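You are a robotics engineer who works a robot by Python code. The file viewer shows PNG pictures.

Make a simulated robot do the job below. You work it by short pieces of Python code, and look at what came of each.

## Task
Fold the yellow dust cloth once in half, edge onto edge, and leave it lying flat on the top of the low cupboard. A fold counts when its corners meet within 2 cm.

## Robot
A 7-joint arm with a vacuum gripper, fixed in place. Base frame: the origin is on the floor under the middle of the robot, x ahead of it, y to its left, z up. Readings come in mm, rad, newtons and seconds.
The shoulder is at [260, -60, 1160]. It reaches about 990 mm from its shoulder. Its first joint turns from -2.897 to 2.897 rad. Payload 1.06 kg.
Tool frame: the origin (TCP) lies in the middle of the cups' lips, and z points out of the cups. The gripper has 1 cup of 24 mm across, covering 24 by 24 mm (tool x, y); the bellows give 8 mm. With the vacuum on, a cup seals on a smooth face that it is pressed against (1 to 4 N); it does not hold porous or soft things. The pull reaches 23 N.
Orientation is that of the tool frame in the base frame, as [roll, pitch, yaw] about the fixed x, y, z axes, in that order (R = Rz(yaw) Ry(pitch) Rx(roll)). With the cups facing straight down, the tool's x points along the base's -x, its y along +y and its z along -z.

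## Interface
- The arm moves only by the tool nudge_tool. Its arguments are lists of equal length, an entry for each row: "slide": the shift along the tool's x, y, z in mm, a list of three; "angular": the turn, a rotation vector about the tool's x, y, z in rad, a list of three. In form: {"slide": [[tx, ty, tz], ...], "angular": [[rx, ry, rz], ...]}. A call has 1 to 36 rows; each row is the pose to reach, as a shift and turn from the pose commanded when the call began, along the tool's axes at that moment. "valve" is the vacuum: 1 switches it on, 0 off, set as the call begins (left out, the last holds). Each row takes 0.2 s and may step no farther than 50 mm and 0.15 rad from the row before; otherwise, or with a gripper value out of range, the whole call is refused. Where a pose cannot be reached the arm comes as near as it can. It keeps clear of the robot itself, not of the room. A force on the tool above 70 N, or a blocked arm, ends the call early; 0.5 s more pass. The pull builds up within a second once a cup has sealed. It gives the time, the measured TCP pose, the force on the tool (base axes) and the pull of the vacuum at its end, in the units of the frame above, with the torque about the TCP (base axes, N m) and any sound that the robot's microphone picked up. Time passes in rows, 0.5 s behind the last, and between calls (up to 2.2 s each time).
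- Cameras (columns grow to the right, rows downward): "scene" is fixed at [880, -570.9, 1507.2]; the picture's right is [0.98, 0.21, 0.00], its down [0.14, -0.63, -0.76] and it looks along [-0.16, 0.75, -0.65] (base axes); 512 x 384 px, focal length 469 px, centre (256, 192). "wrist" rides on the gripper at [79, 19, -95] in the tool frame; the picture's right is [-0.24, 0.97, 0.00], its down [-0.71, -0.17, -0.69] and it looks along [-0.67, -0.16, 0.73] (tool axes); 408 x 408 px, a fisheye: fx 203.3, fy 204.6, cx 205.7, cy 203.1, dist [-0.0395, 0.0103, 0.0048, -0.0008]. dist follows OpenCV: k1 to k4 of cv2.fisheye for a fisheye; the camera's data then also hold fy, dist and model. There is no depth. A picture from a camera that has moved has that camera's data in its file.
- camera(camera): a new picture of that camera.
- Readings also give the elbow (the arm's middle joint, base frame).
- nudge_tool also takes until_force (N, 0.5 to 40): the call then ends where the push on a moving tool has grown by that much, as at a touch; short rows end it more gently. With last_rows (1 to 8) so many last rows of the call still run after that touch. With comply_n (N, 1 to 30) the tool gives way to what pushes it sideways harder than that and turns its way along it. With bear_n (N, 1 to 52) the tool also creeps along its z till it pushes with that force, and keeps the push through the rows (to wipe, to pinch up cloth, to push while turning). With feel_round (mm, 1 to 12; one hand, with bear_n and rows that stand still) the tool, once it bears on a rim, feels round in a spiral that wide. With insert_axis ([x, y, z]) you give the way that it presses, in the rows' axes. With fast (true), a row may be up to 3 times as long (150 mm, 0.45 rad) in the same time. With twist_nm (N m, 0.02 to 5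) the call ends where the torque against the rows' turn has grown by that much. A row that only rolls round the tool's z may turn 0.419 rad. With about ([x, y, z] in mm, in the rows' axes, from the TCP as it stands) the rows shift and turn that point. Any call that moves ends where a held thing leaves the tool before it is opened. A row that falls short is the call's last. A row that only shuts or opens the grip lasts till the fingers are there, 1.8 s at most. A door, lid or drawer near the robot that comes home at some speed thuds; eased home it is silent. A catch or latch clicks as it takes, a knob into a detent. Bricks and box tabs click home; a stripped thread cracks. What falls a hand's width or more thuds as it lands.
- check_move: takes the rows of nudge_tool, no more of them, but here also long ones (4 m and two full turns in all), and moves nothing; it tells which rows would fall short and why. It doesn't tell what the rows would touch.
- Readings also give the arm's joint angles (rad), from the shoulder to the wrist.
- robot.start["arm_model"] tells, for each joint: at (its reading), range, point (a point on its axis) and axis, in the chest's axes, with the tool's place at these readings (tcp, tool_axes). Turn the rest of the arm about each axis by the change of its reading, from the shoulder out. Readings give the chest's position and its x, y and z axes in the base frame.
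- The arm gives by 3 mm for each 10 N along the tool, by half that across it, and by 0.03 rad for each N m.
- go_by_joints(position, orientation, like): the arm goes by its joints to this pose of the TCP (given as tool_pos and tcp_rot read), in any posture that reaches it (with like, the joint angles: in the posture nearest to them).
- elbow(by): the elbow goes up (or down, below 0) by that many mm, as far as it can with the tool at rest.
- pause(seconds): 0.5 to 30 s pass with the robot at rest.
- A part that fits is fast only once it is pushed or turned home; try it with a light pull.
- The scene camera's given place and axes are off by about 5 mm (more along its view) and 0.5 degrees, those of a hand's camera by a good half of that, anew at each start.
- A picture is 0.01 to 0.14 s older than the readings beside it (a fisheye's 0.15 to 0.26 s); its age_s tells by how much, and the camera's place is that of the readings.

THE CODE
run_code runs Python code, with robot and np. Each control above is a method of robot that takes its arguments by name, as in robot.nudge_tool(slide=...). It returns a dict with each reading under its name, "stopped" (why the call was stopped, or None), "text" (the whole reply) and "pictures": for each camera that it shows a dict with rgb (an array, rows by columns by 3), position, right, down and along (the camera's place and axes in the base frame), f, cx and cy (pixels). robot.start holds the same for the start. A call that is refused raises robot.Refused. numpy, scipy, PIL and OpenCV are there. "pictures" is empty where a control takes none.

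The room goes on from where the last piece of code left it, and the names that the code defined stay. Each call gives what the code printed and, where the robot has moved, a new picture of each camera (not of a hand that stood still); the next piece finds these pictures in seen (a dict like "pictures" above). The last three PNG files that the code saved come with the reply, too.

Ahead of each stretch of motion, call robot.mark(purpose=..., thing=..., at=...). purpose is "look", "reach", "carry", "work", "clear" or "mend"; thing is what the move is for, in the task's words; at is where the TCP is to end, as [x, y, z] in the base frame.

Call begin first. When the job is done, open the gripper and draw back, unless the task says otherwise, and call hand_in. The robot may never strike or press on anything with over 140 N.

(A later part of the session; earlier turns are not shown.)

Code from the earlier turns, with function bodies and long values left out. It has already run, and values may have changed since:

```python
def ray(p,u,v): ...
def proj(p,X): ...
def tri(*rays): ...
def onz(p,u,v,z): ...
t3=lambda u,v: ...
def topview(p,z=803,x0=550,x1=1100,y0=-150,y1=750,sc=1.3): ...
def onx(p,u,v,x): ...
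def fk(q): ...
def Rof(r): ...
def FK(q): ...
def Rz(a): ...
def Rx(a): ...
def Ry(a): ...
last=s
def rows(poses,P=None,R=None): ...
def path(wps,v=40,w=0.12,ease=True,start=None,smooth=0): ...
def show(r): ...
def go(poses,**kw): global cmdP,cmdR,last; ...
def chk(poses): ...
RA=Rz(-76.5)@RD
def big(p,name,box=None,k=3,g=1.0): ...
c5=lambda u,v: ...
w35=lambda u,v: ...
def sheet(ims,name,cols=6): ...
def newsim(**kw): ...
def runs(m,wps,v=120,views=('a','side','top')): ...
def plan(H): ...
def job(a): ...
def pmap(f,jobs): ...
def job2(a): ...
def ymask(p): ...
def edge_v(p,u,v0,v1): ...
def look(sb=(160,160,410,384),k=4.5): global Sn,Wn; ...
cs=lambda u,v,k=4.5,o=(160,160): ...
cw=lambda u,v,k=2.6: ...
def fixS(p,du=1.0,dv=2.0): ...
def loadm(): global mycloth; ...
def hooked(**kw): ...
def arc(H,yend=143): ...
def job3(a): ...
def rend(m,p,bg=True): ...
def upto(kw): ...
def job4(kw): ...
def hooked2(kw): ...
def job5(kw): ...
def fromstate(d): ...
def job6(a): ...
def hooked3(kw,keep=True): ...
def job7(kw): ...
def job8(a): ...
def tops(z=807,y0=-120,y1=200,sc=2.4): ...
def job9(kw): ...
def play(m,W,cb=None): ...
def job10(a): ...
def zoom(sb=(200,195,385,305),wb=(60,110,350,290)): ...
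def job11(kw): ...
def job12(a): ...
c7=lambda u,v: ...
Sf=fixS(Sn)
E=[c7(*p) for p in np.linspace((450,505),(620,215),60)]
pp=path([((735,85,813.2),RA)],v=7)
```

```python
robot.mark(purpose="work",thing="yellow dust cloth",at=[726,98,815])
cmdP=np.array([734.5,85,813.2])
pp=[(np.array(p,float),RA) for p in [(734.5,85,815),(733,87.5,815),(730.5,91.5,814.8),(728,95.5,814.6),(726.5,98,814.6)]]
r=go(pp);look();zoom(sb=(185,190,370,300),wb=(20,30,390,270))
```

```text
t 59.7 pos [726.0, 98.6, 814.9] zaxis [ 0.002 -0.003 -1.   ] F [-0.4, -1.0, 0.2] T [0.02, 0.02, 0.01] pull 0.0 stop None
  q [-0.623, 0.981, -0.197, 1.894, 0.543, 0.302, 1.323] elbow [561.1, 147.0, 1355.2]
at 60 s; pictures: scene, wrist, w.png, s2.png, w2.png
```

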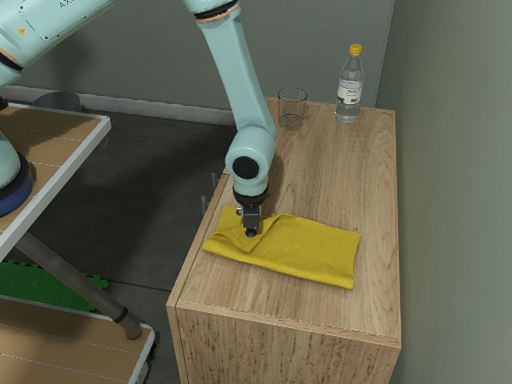

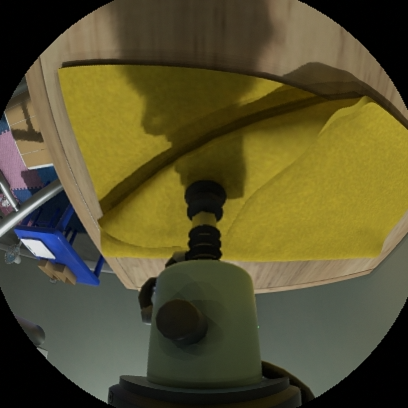

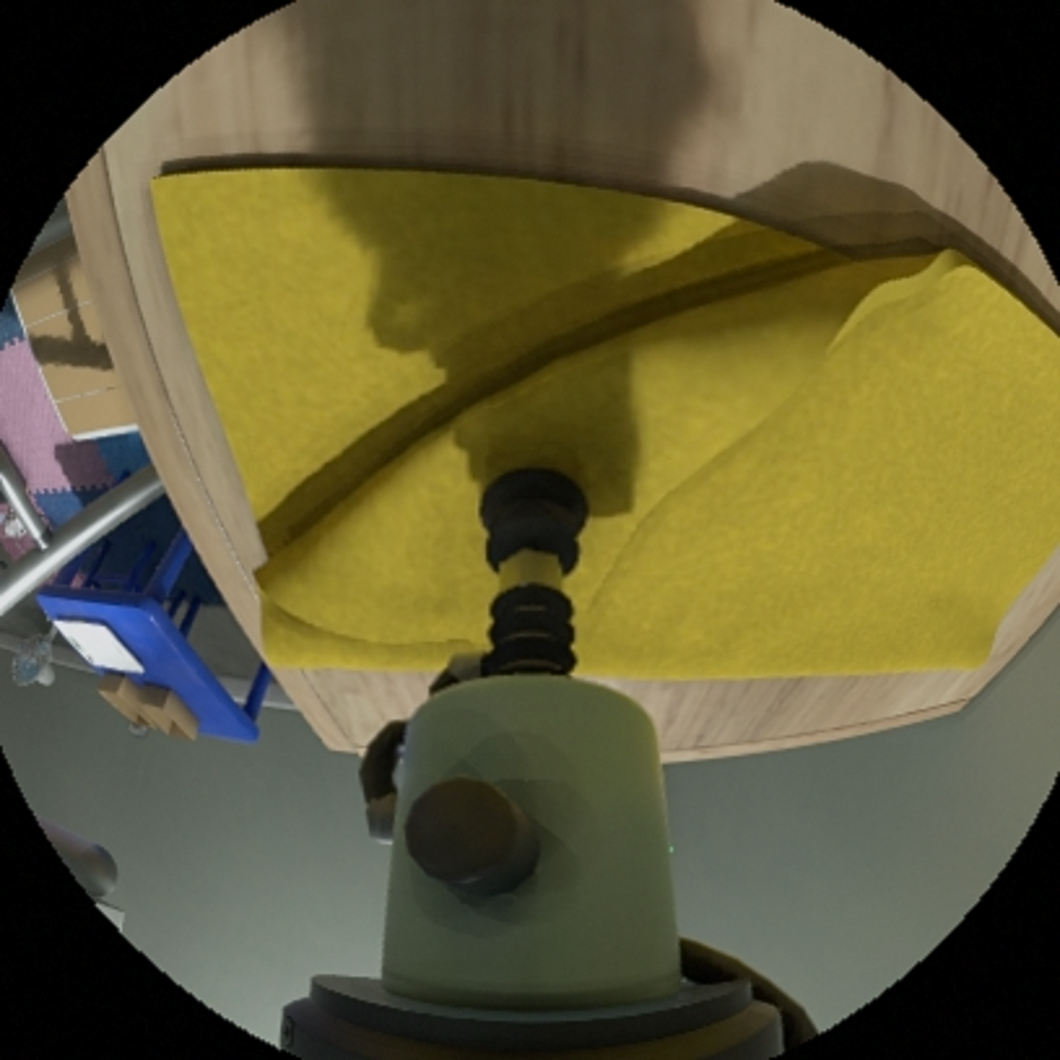

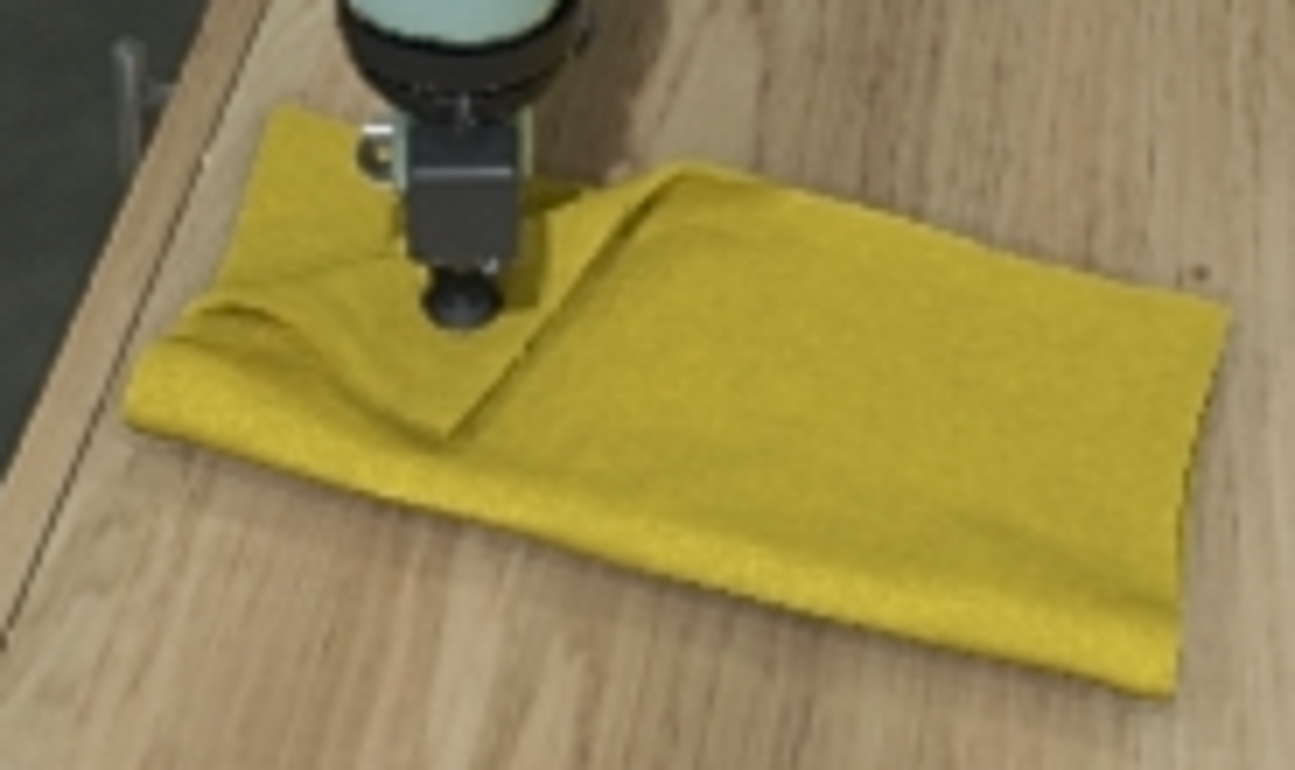

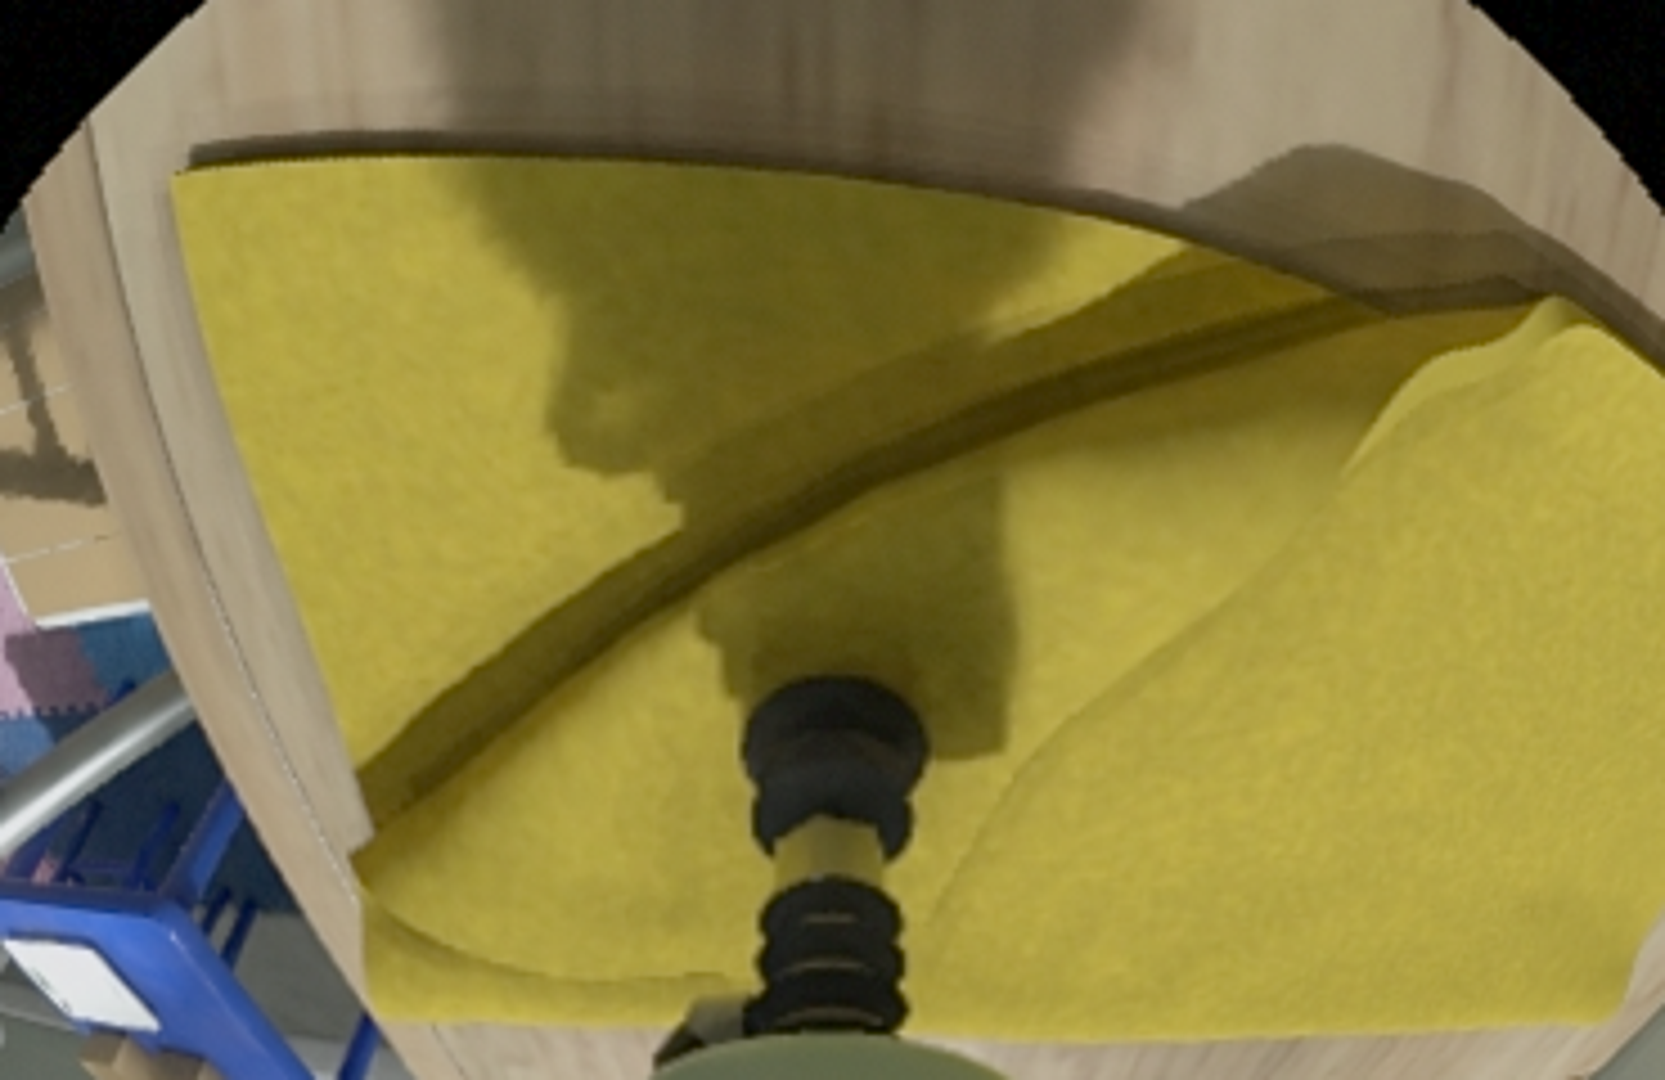

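```python
print('bottom FL',tri(ray(Wn,*cw(151,181)),ray(fixS(Sn),*cs(278,102,7,(185,190)))))
robot.mark(purpose="work",thing="yellow dust cloth",at=[709,130,815])
pp=path([((709,130,814.6),RA)],v=6)
r=go(pp);look();zoom(sb=(185,190,370,300),wb=(20,60,390,300))
```

```text
bottom FL (array([644.3, 184.1, 803.1]), [4.1, 4.1])
t 61.7 pos [708.3, 128.6, 813.1] zaxis [ 0.001 -0.003 -1.   ] F [0.0, -0.3, 1.0] T [-0.02, -0.01, -0.05] pull 0.0 stop None
  q [-0.703, 0.981, -0.202, 1.904, 0.567, 0.297, 1.377] elbow [543.8, 169.9, 1358.5]
at 62 s; pictures: scene, wrist, w.png, s2.png, w2.png
```

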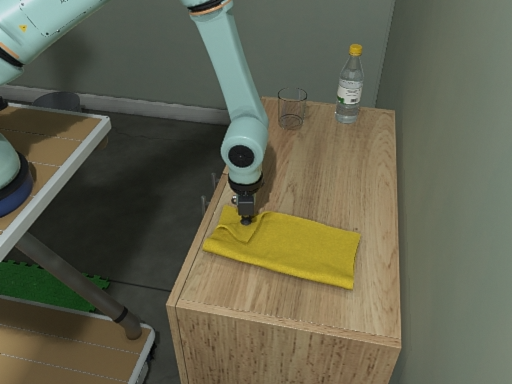

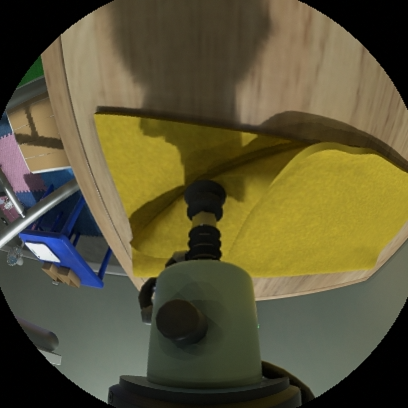

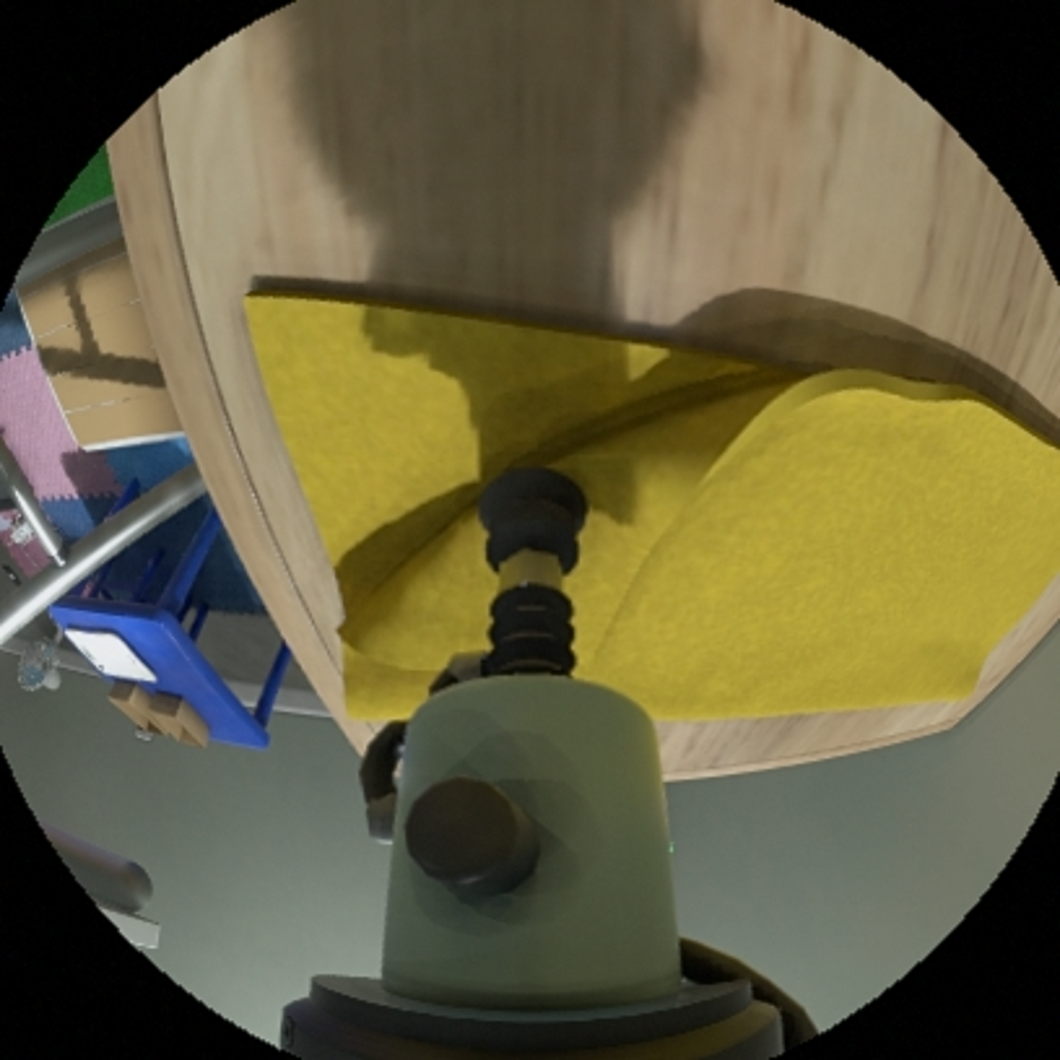

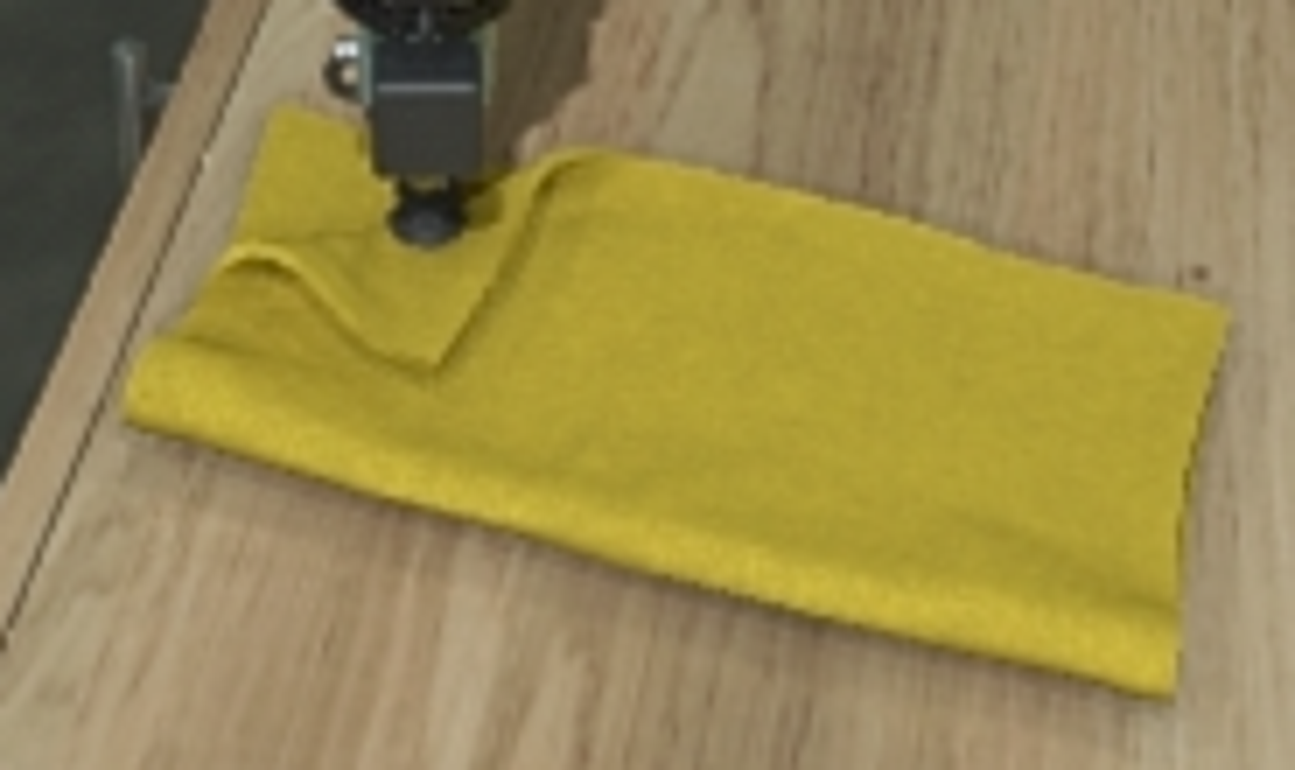

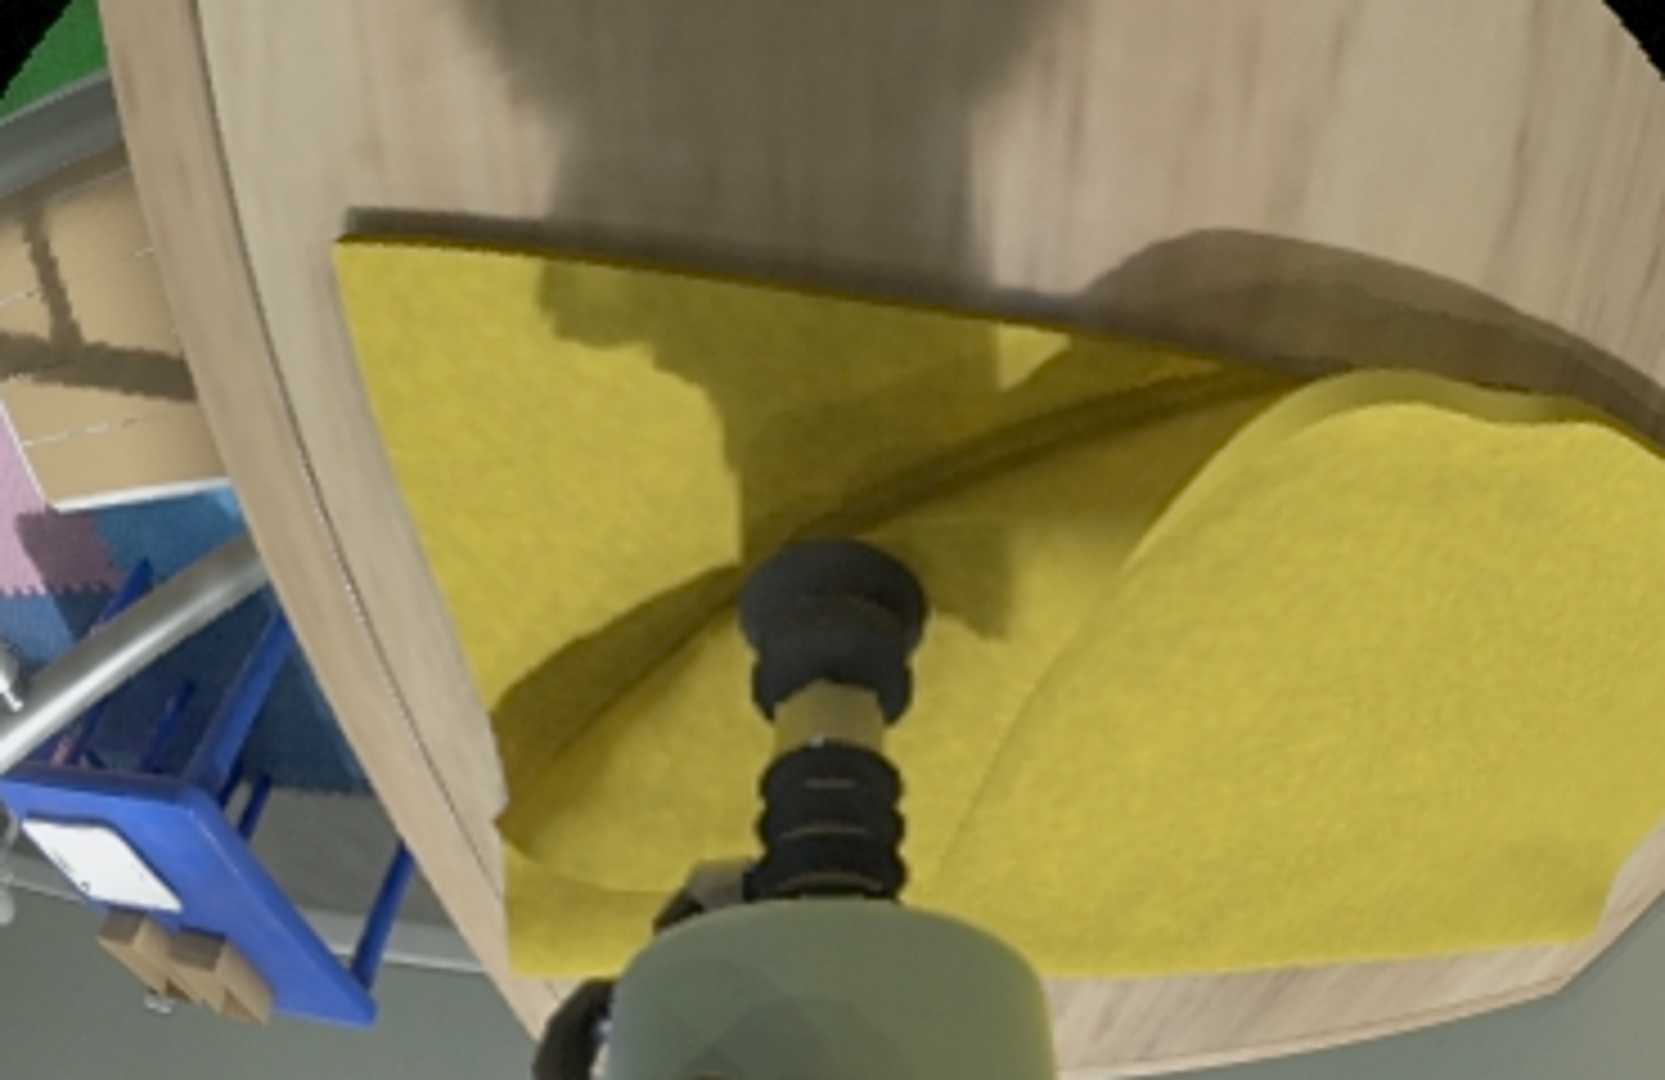

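```python
robot.mark(purpose="work",thing="yellow dust cloth",at=[695,150,848])
cmdP=np.array([709,130,814.6])
pp=path([((706,134,817.5),RA),((700,143,822),RA),((696,149,831),RA),((695,150,848),RA)],v=7,smooth=.5)
r=go(pp);look();zoom(sb=(185,190,370,300),wb=(20,100,390,340))
```

```text
t 63.8 pos [694.9, 149.3, 847.3] zaxis [ 0.002 -0.001 -1.   ] F [0.7, 0.2, 0.1] T [0.01, 0.0, 0.01] pull 0.1 stop None
  q [-0.789, 0.906, -0.243, 1.946, 0.567, 0.339, 1.429] elbow [513.9, 181.4, 1384.3]
at 64 s; pictures: scene, wrist, w.png, s2.png, w2.png
```

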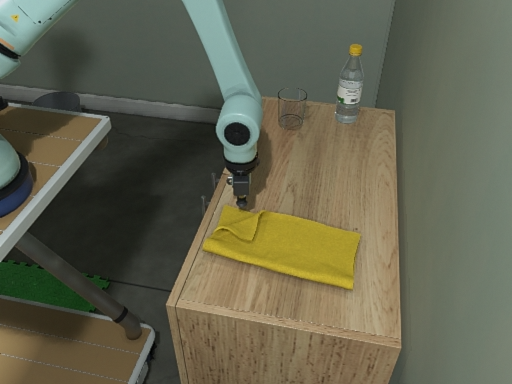

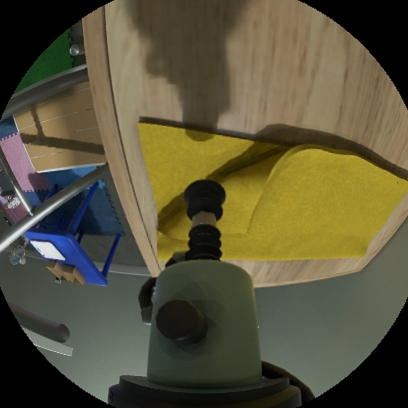

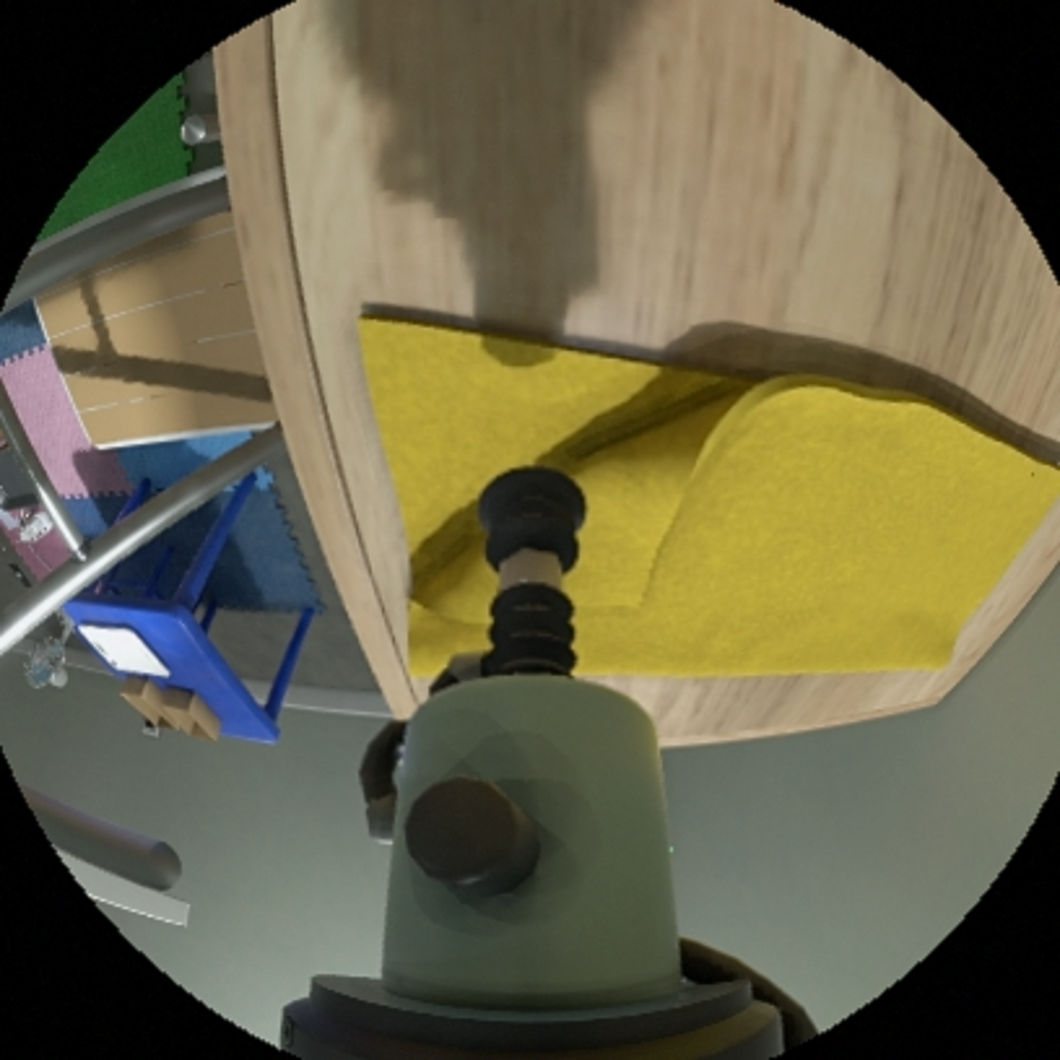

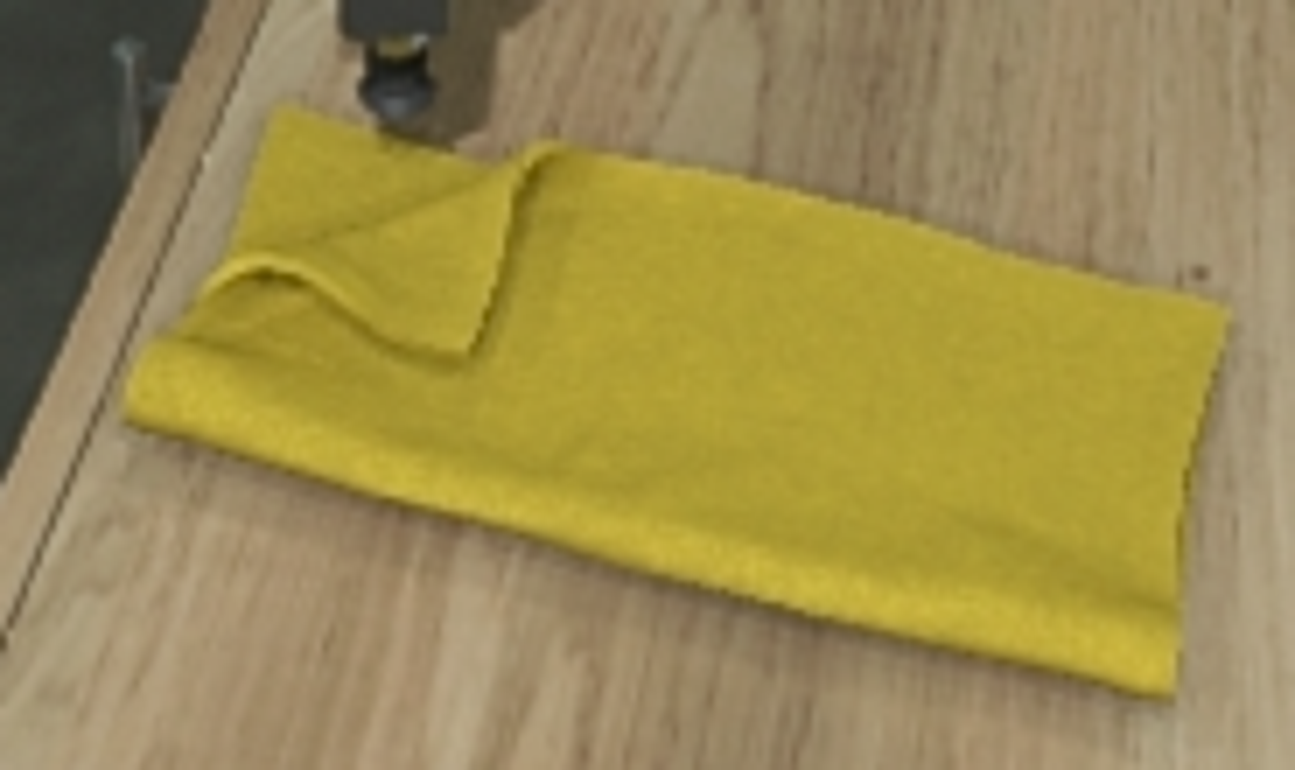

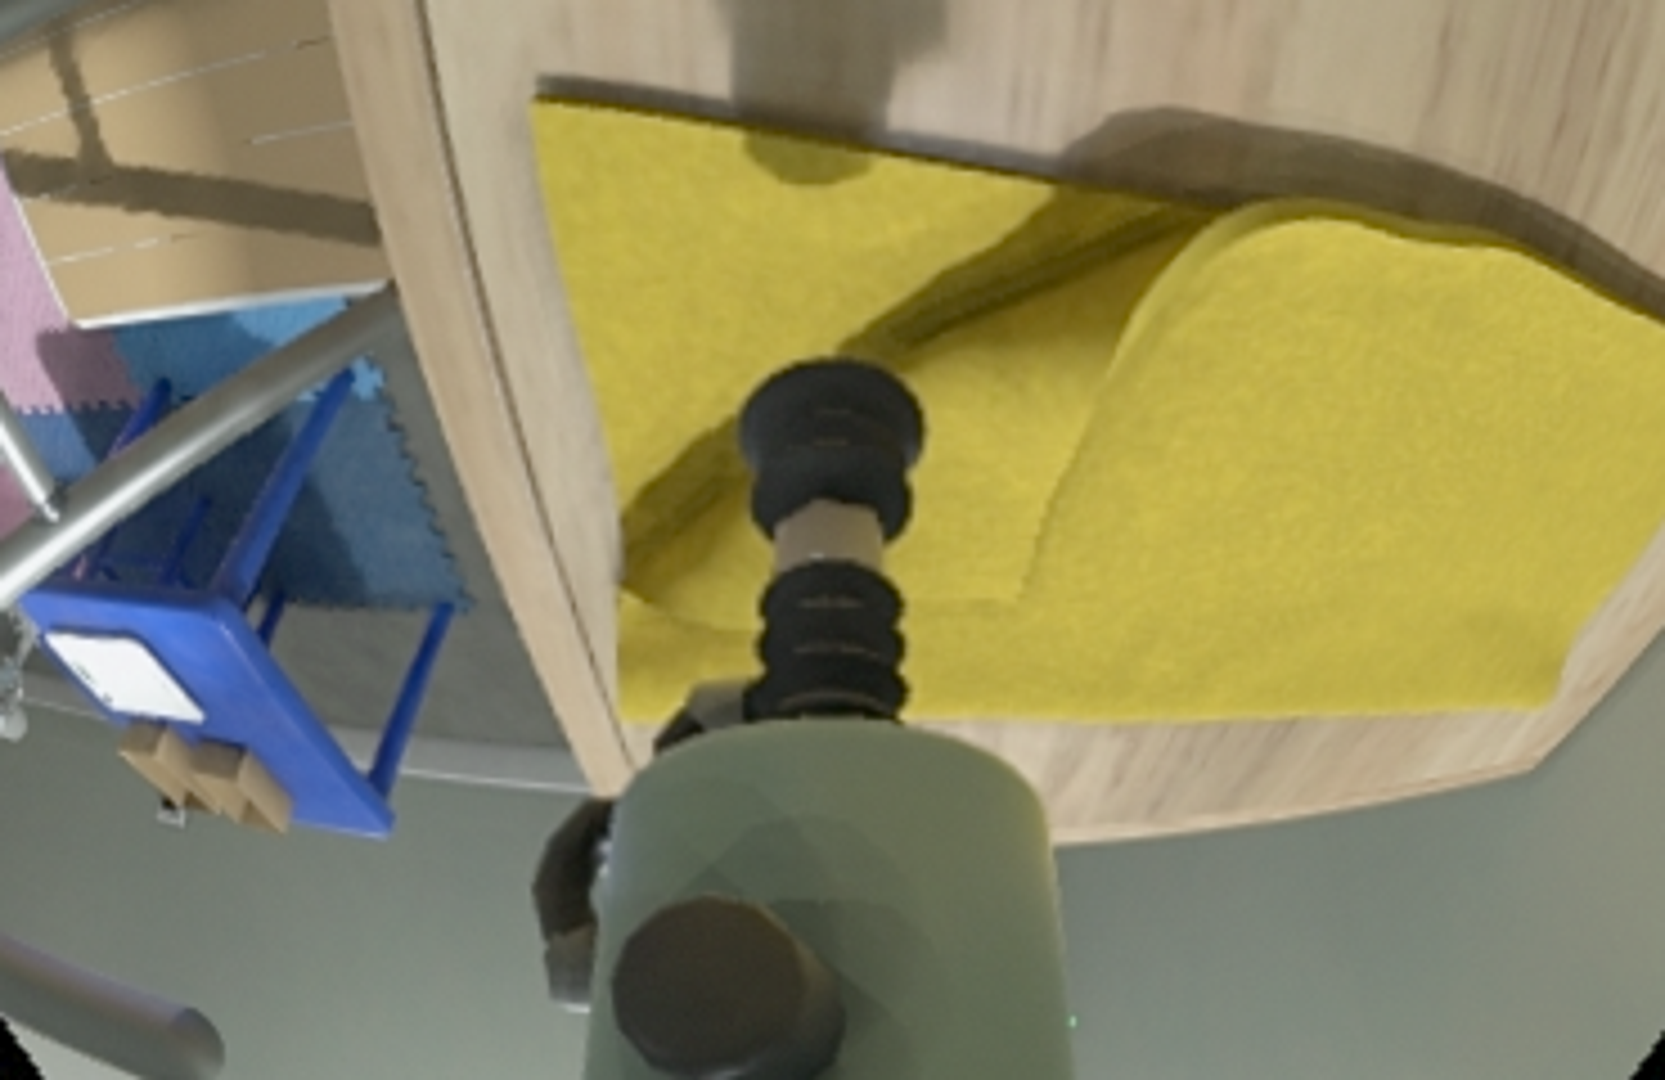

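```python
c8=lambda u,v:cs(u,v,7,(185,190));Sf=fixS(Sn)
C,e=tri(ray(Wn,*cw(643,604)),ray(Sf,*c8(468,352)));F,e2=tri(ray(Wn,*cw(358,320)),ray(Sf,*c8(278,102)))
print(C,e,F,e2)
print(onz(Wn,*cw(643,604),816).round(),onz(Sf,*c8(468,352),816).round())
d=(F-C)[:2];L=np.linalg.norm(d);d/=L;print(L,d,C[:2]+26*d,C[:2]+81*d)
```

```text
[735.9  72.6 817.2] [1.5, 1.5] [646.4 180.7 803. ] [1.6, 1.6]
[738.  71. 816.] [734.  73. 816.]
140.34193956191427 [-0.63772811  0.77026155] [719.31906912  92.62680032] [684.24402302 134.99118561]
at 64 s; pictures: none, as the robot has not moved
```

```python
robot.mark(purpose="work",thing="yellow dust cloth",at=[694,123,815])
cmdP=np.array(last['tool_pos'])
pp=path([((718,96,843),RA),((722,89,828),RA)],v=20,smooth=.5)+[(np.array(p,float),RA) for p in [(722,89.5,822),(721,91,817.5),(719,93,815.4)]]
pp+=path([((694,123,814.9),RA)],v=6,start=pp[-1])
print(len(pp));r=go(pp);look();zoom(sb=(185,190,370,300),wb=(20,60,390,300))
```

```text
18
t 67.7 pos [694.2, 122.1, 816.2] zaxis [ 0.002 -0.003 -1.   ] F [0.8, -0.1, -0.1] T [0.01, 0.02, -0.01] pull 0.0 stop None
  q [-0.7, 0.963, -0.19, 1.951, 0.592, 0.264, 1.349] elbow [538.6, 166.2, 1363.6]
at 68 s; pictures: scene, wrist, w.png, s2.png, w2.png
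```

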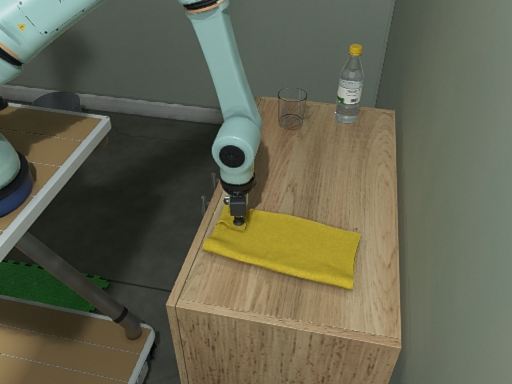

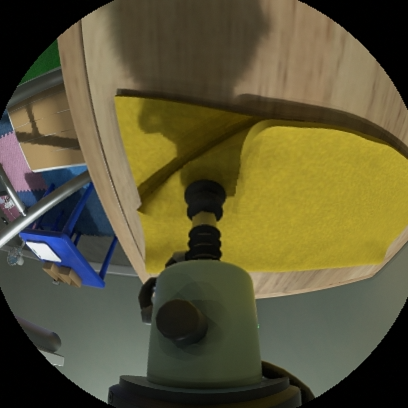

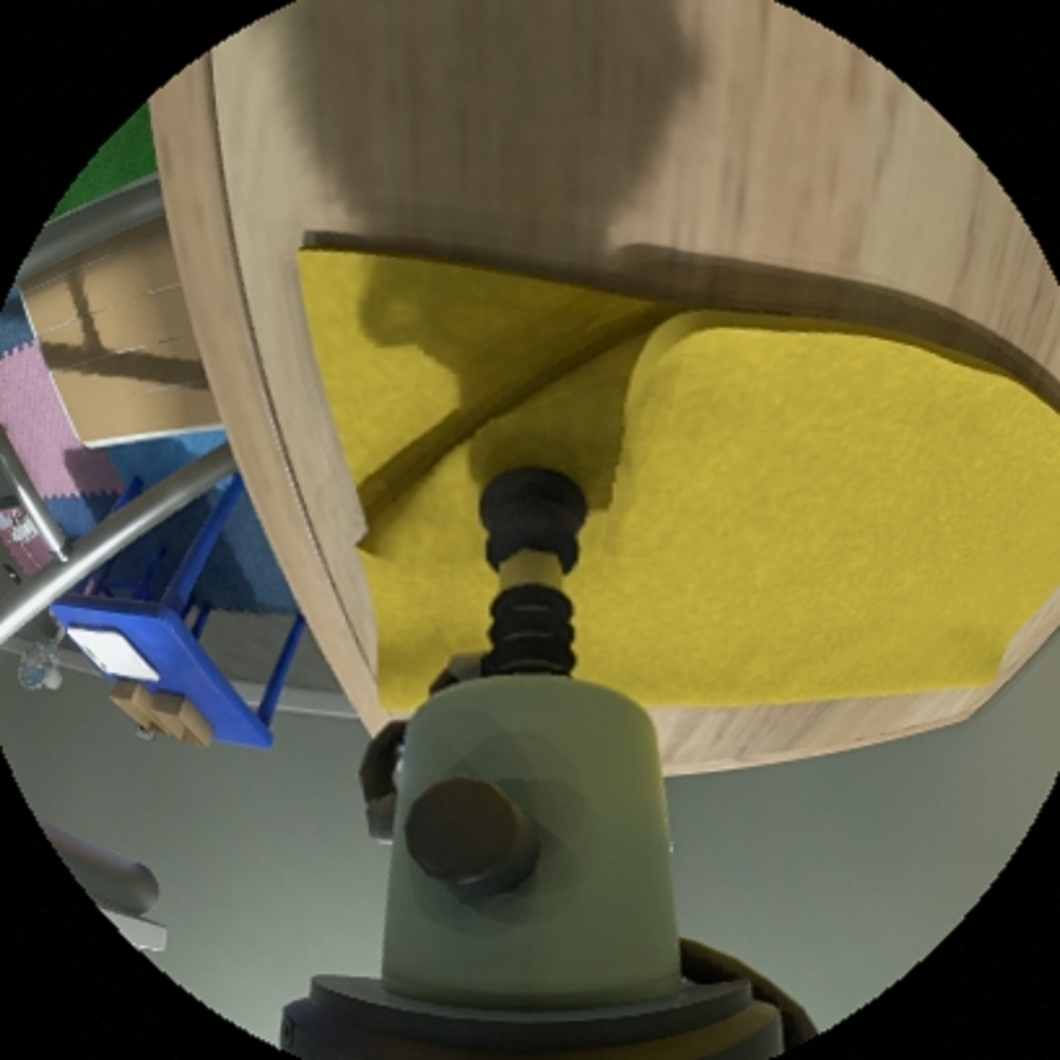

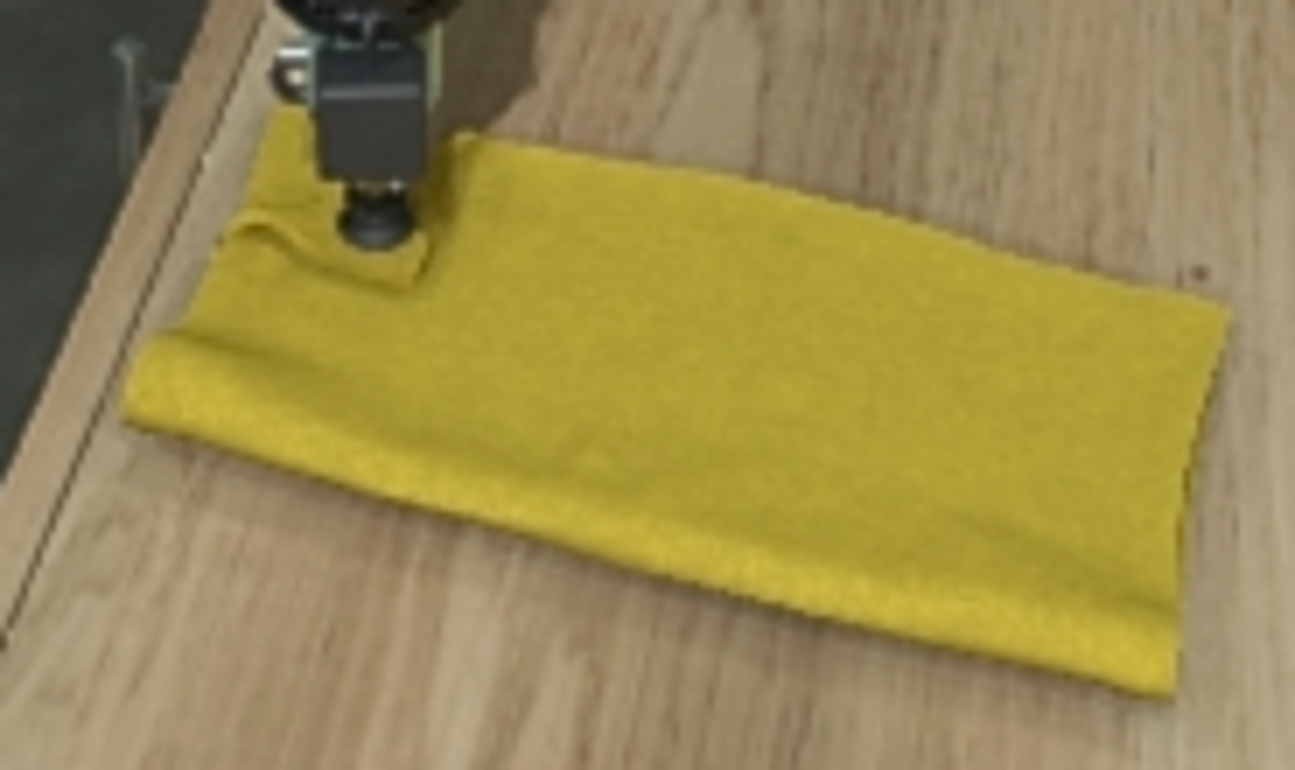

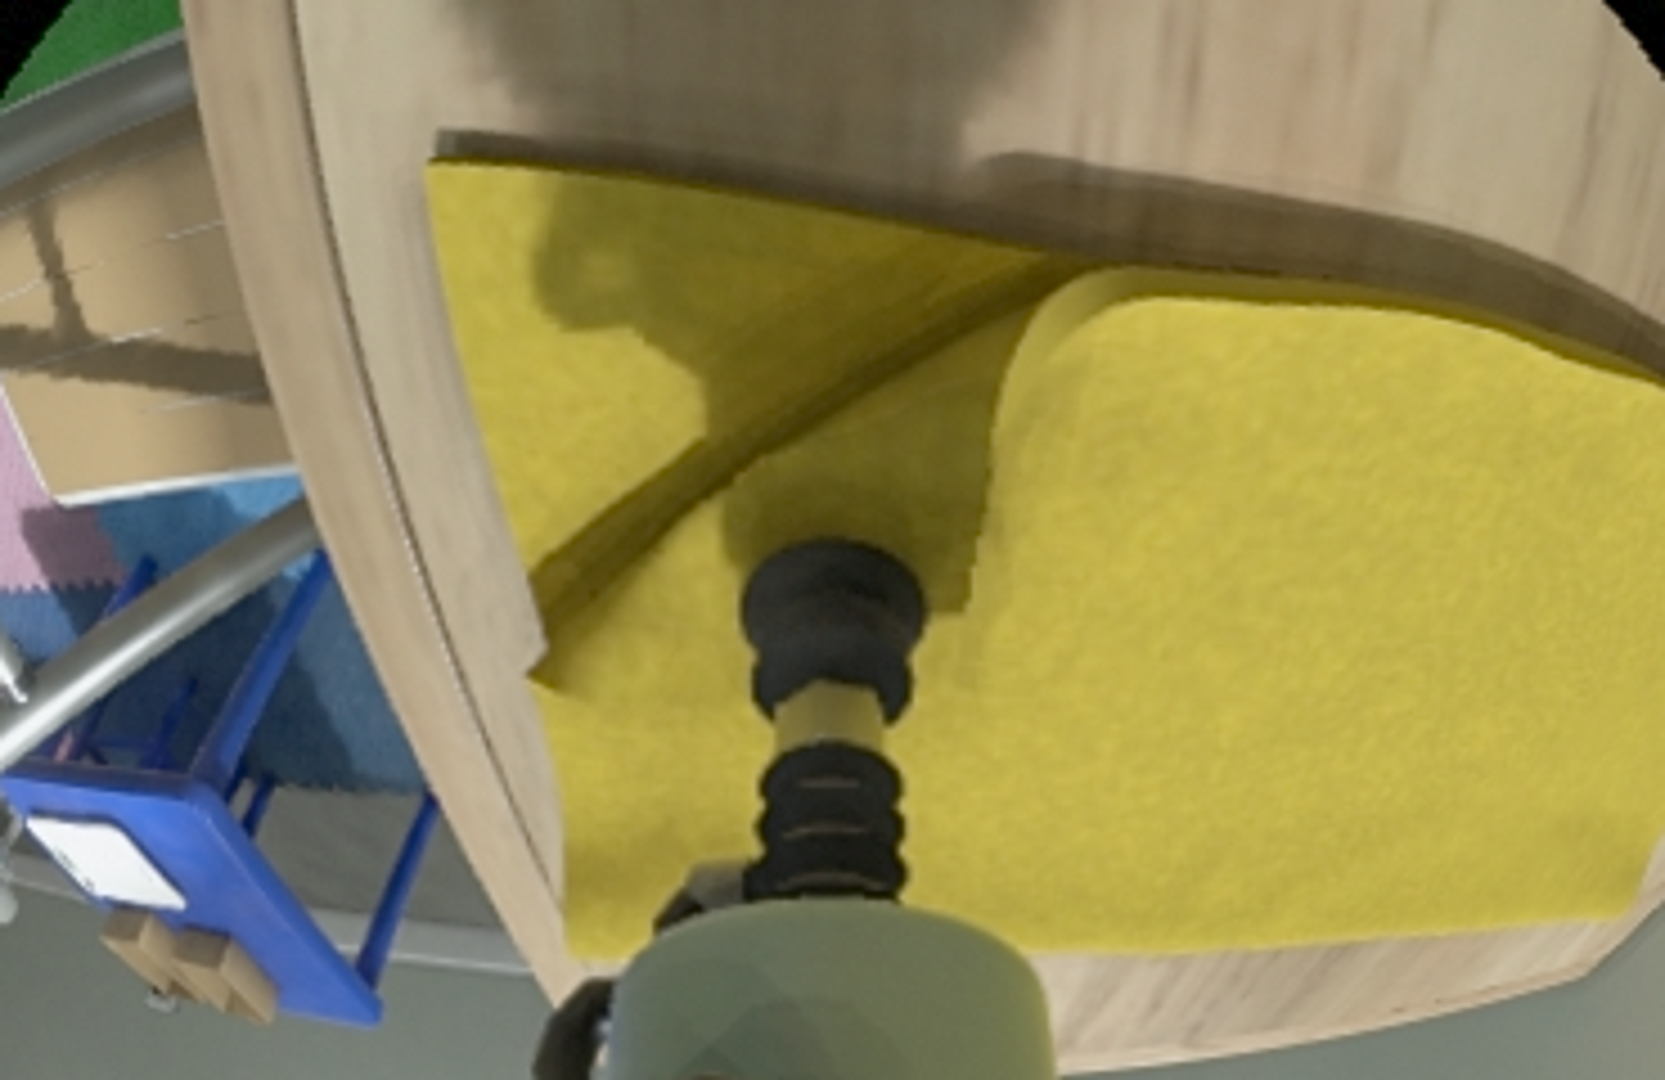

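```python
robot.mark(purpose="work",thing="yellow dust cloth",at=[664,160,858])
pp=path([((679,141,815.2),RA),((671,151,821),RA),((665,158,834),RA),((664,160,858),RA)],v=7.5,smooth=.5)
print(len(pp));r=go(pp);look();zoom(sb=(185,190,370,300),wb=(20,100,390,340))
```

```text
12
t 70.5 pos [665.2, 161.5, 858.5] zaxis [ 0.002 -0.001 -1.   ] F [-0.2, -0.3, -0.1] T [0.03, 0.02, -0.01] pull 0.0 stop None
  q [-0.853, 0.864, -0.25, 2.016, 0.606, 0.314, 1.442] elbow [493.3, 189.1, 1401.1]
at 70 s; pictures: scene, wrist, w.png, s2.png, w2.png
```

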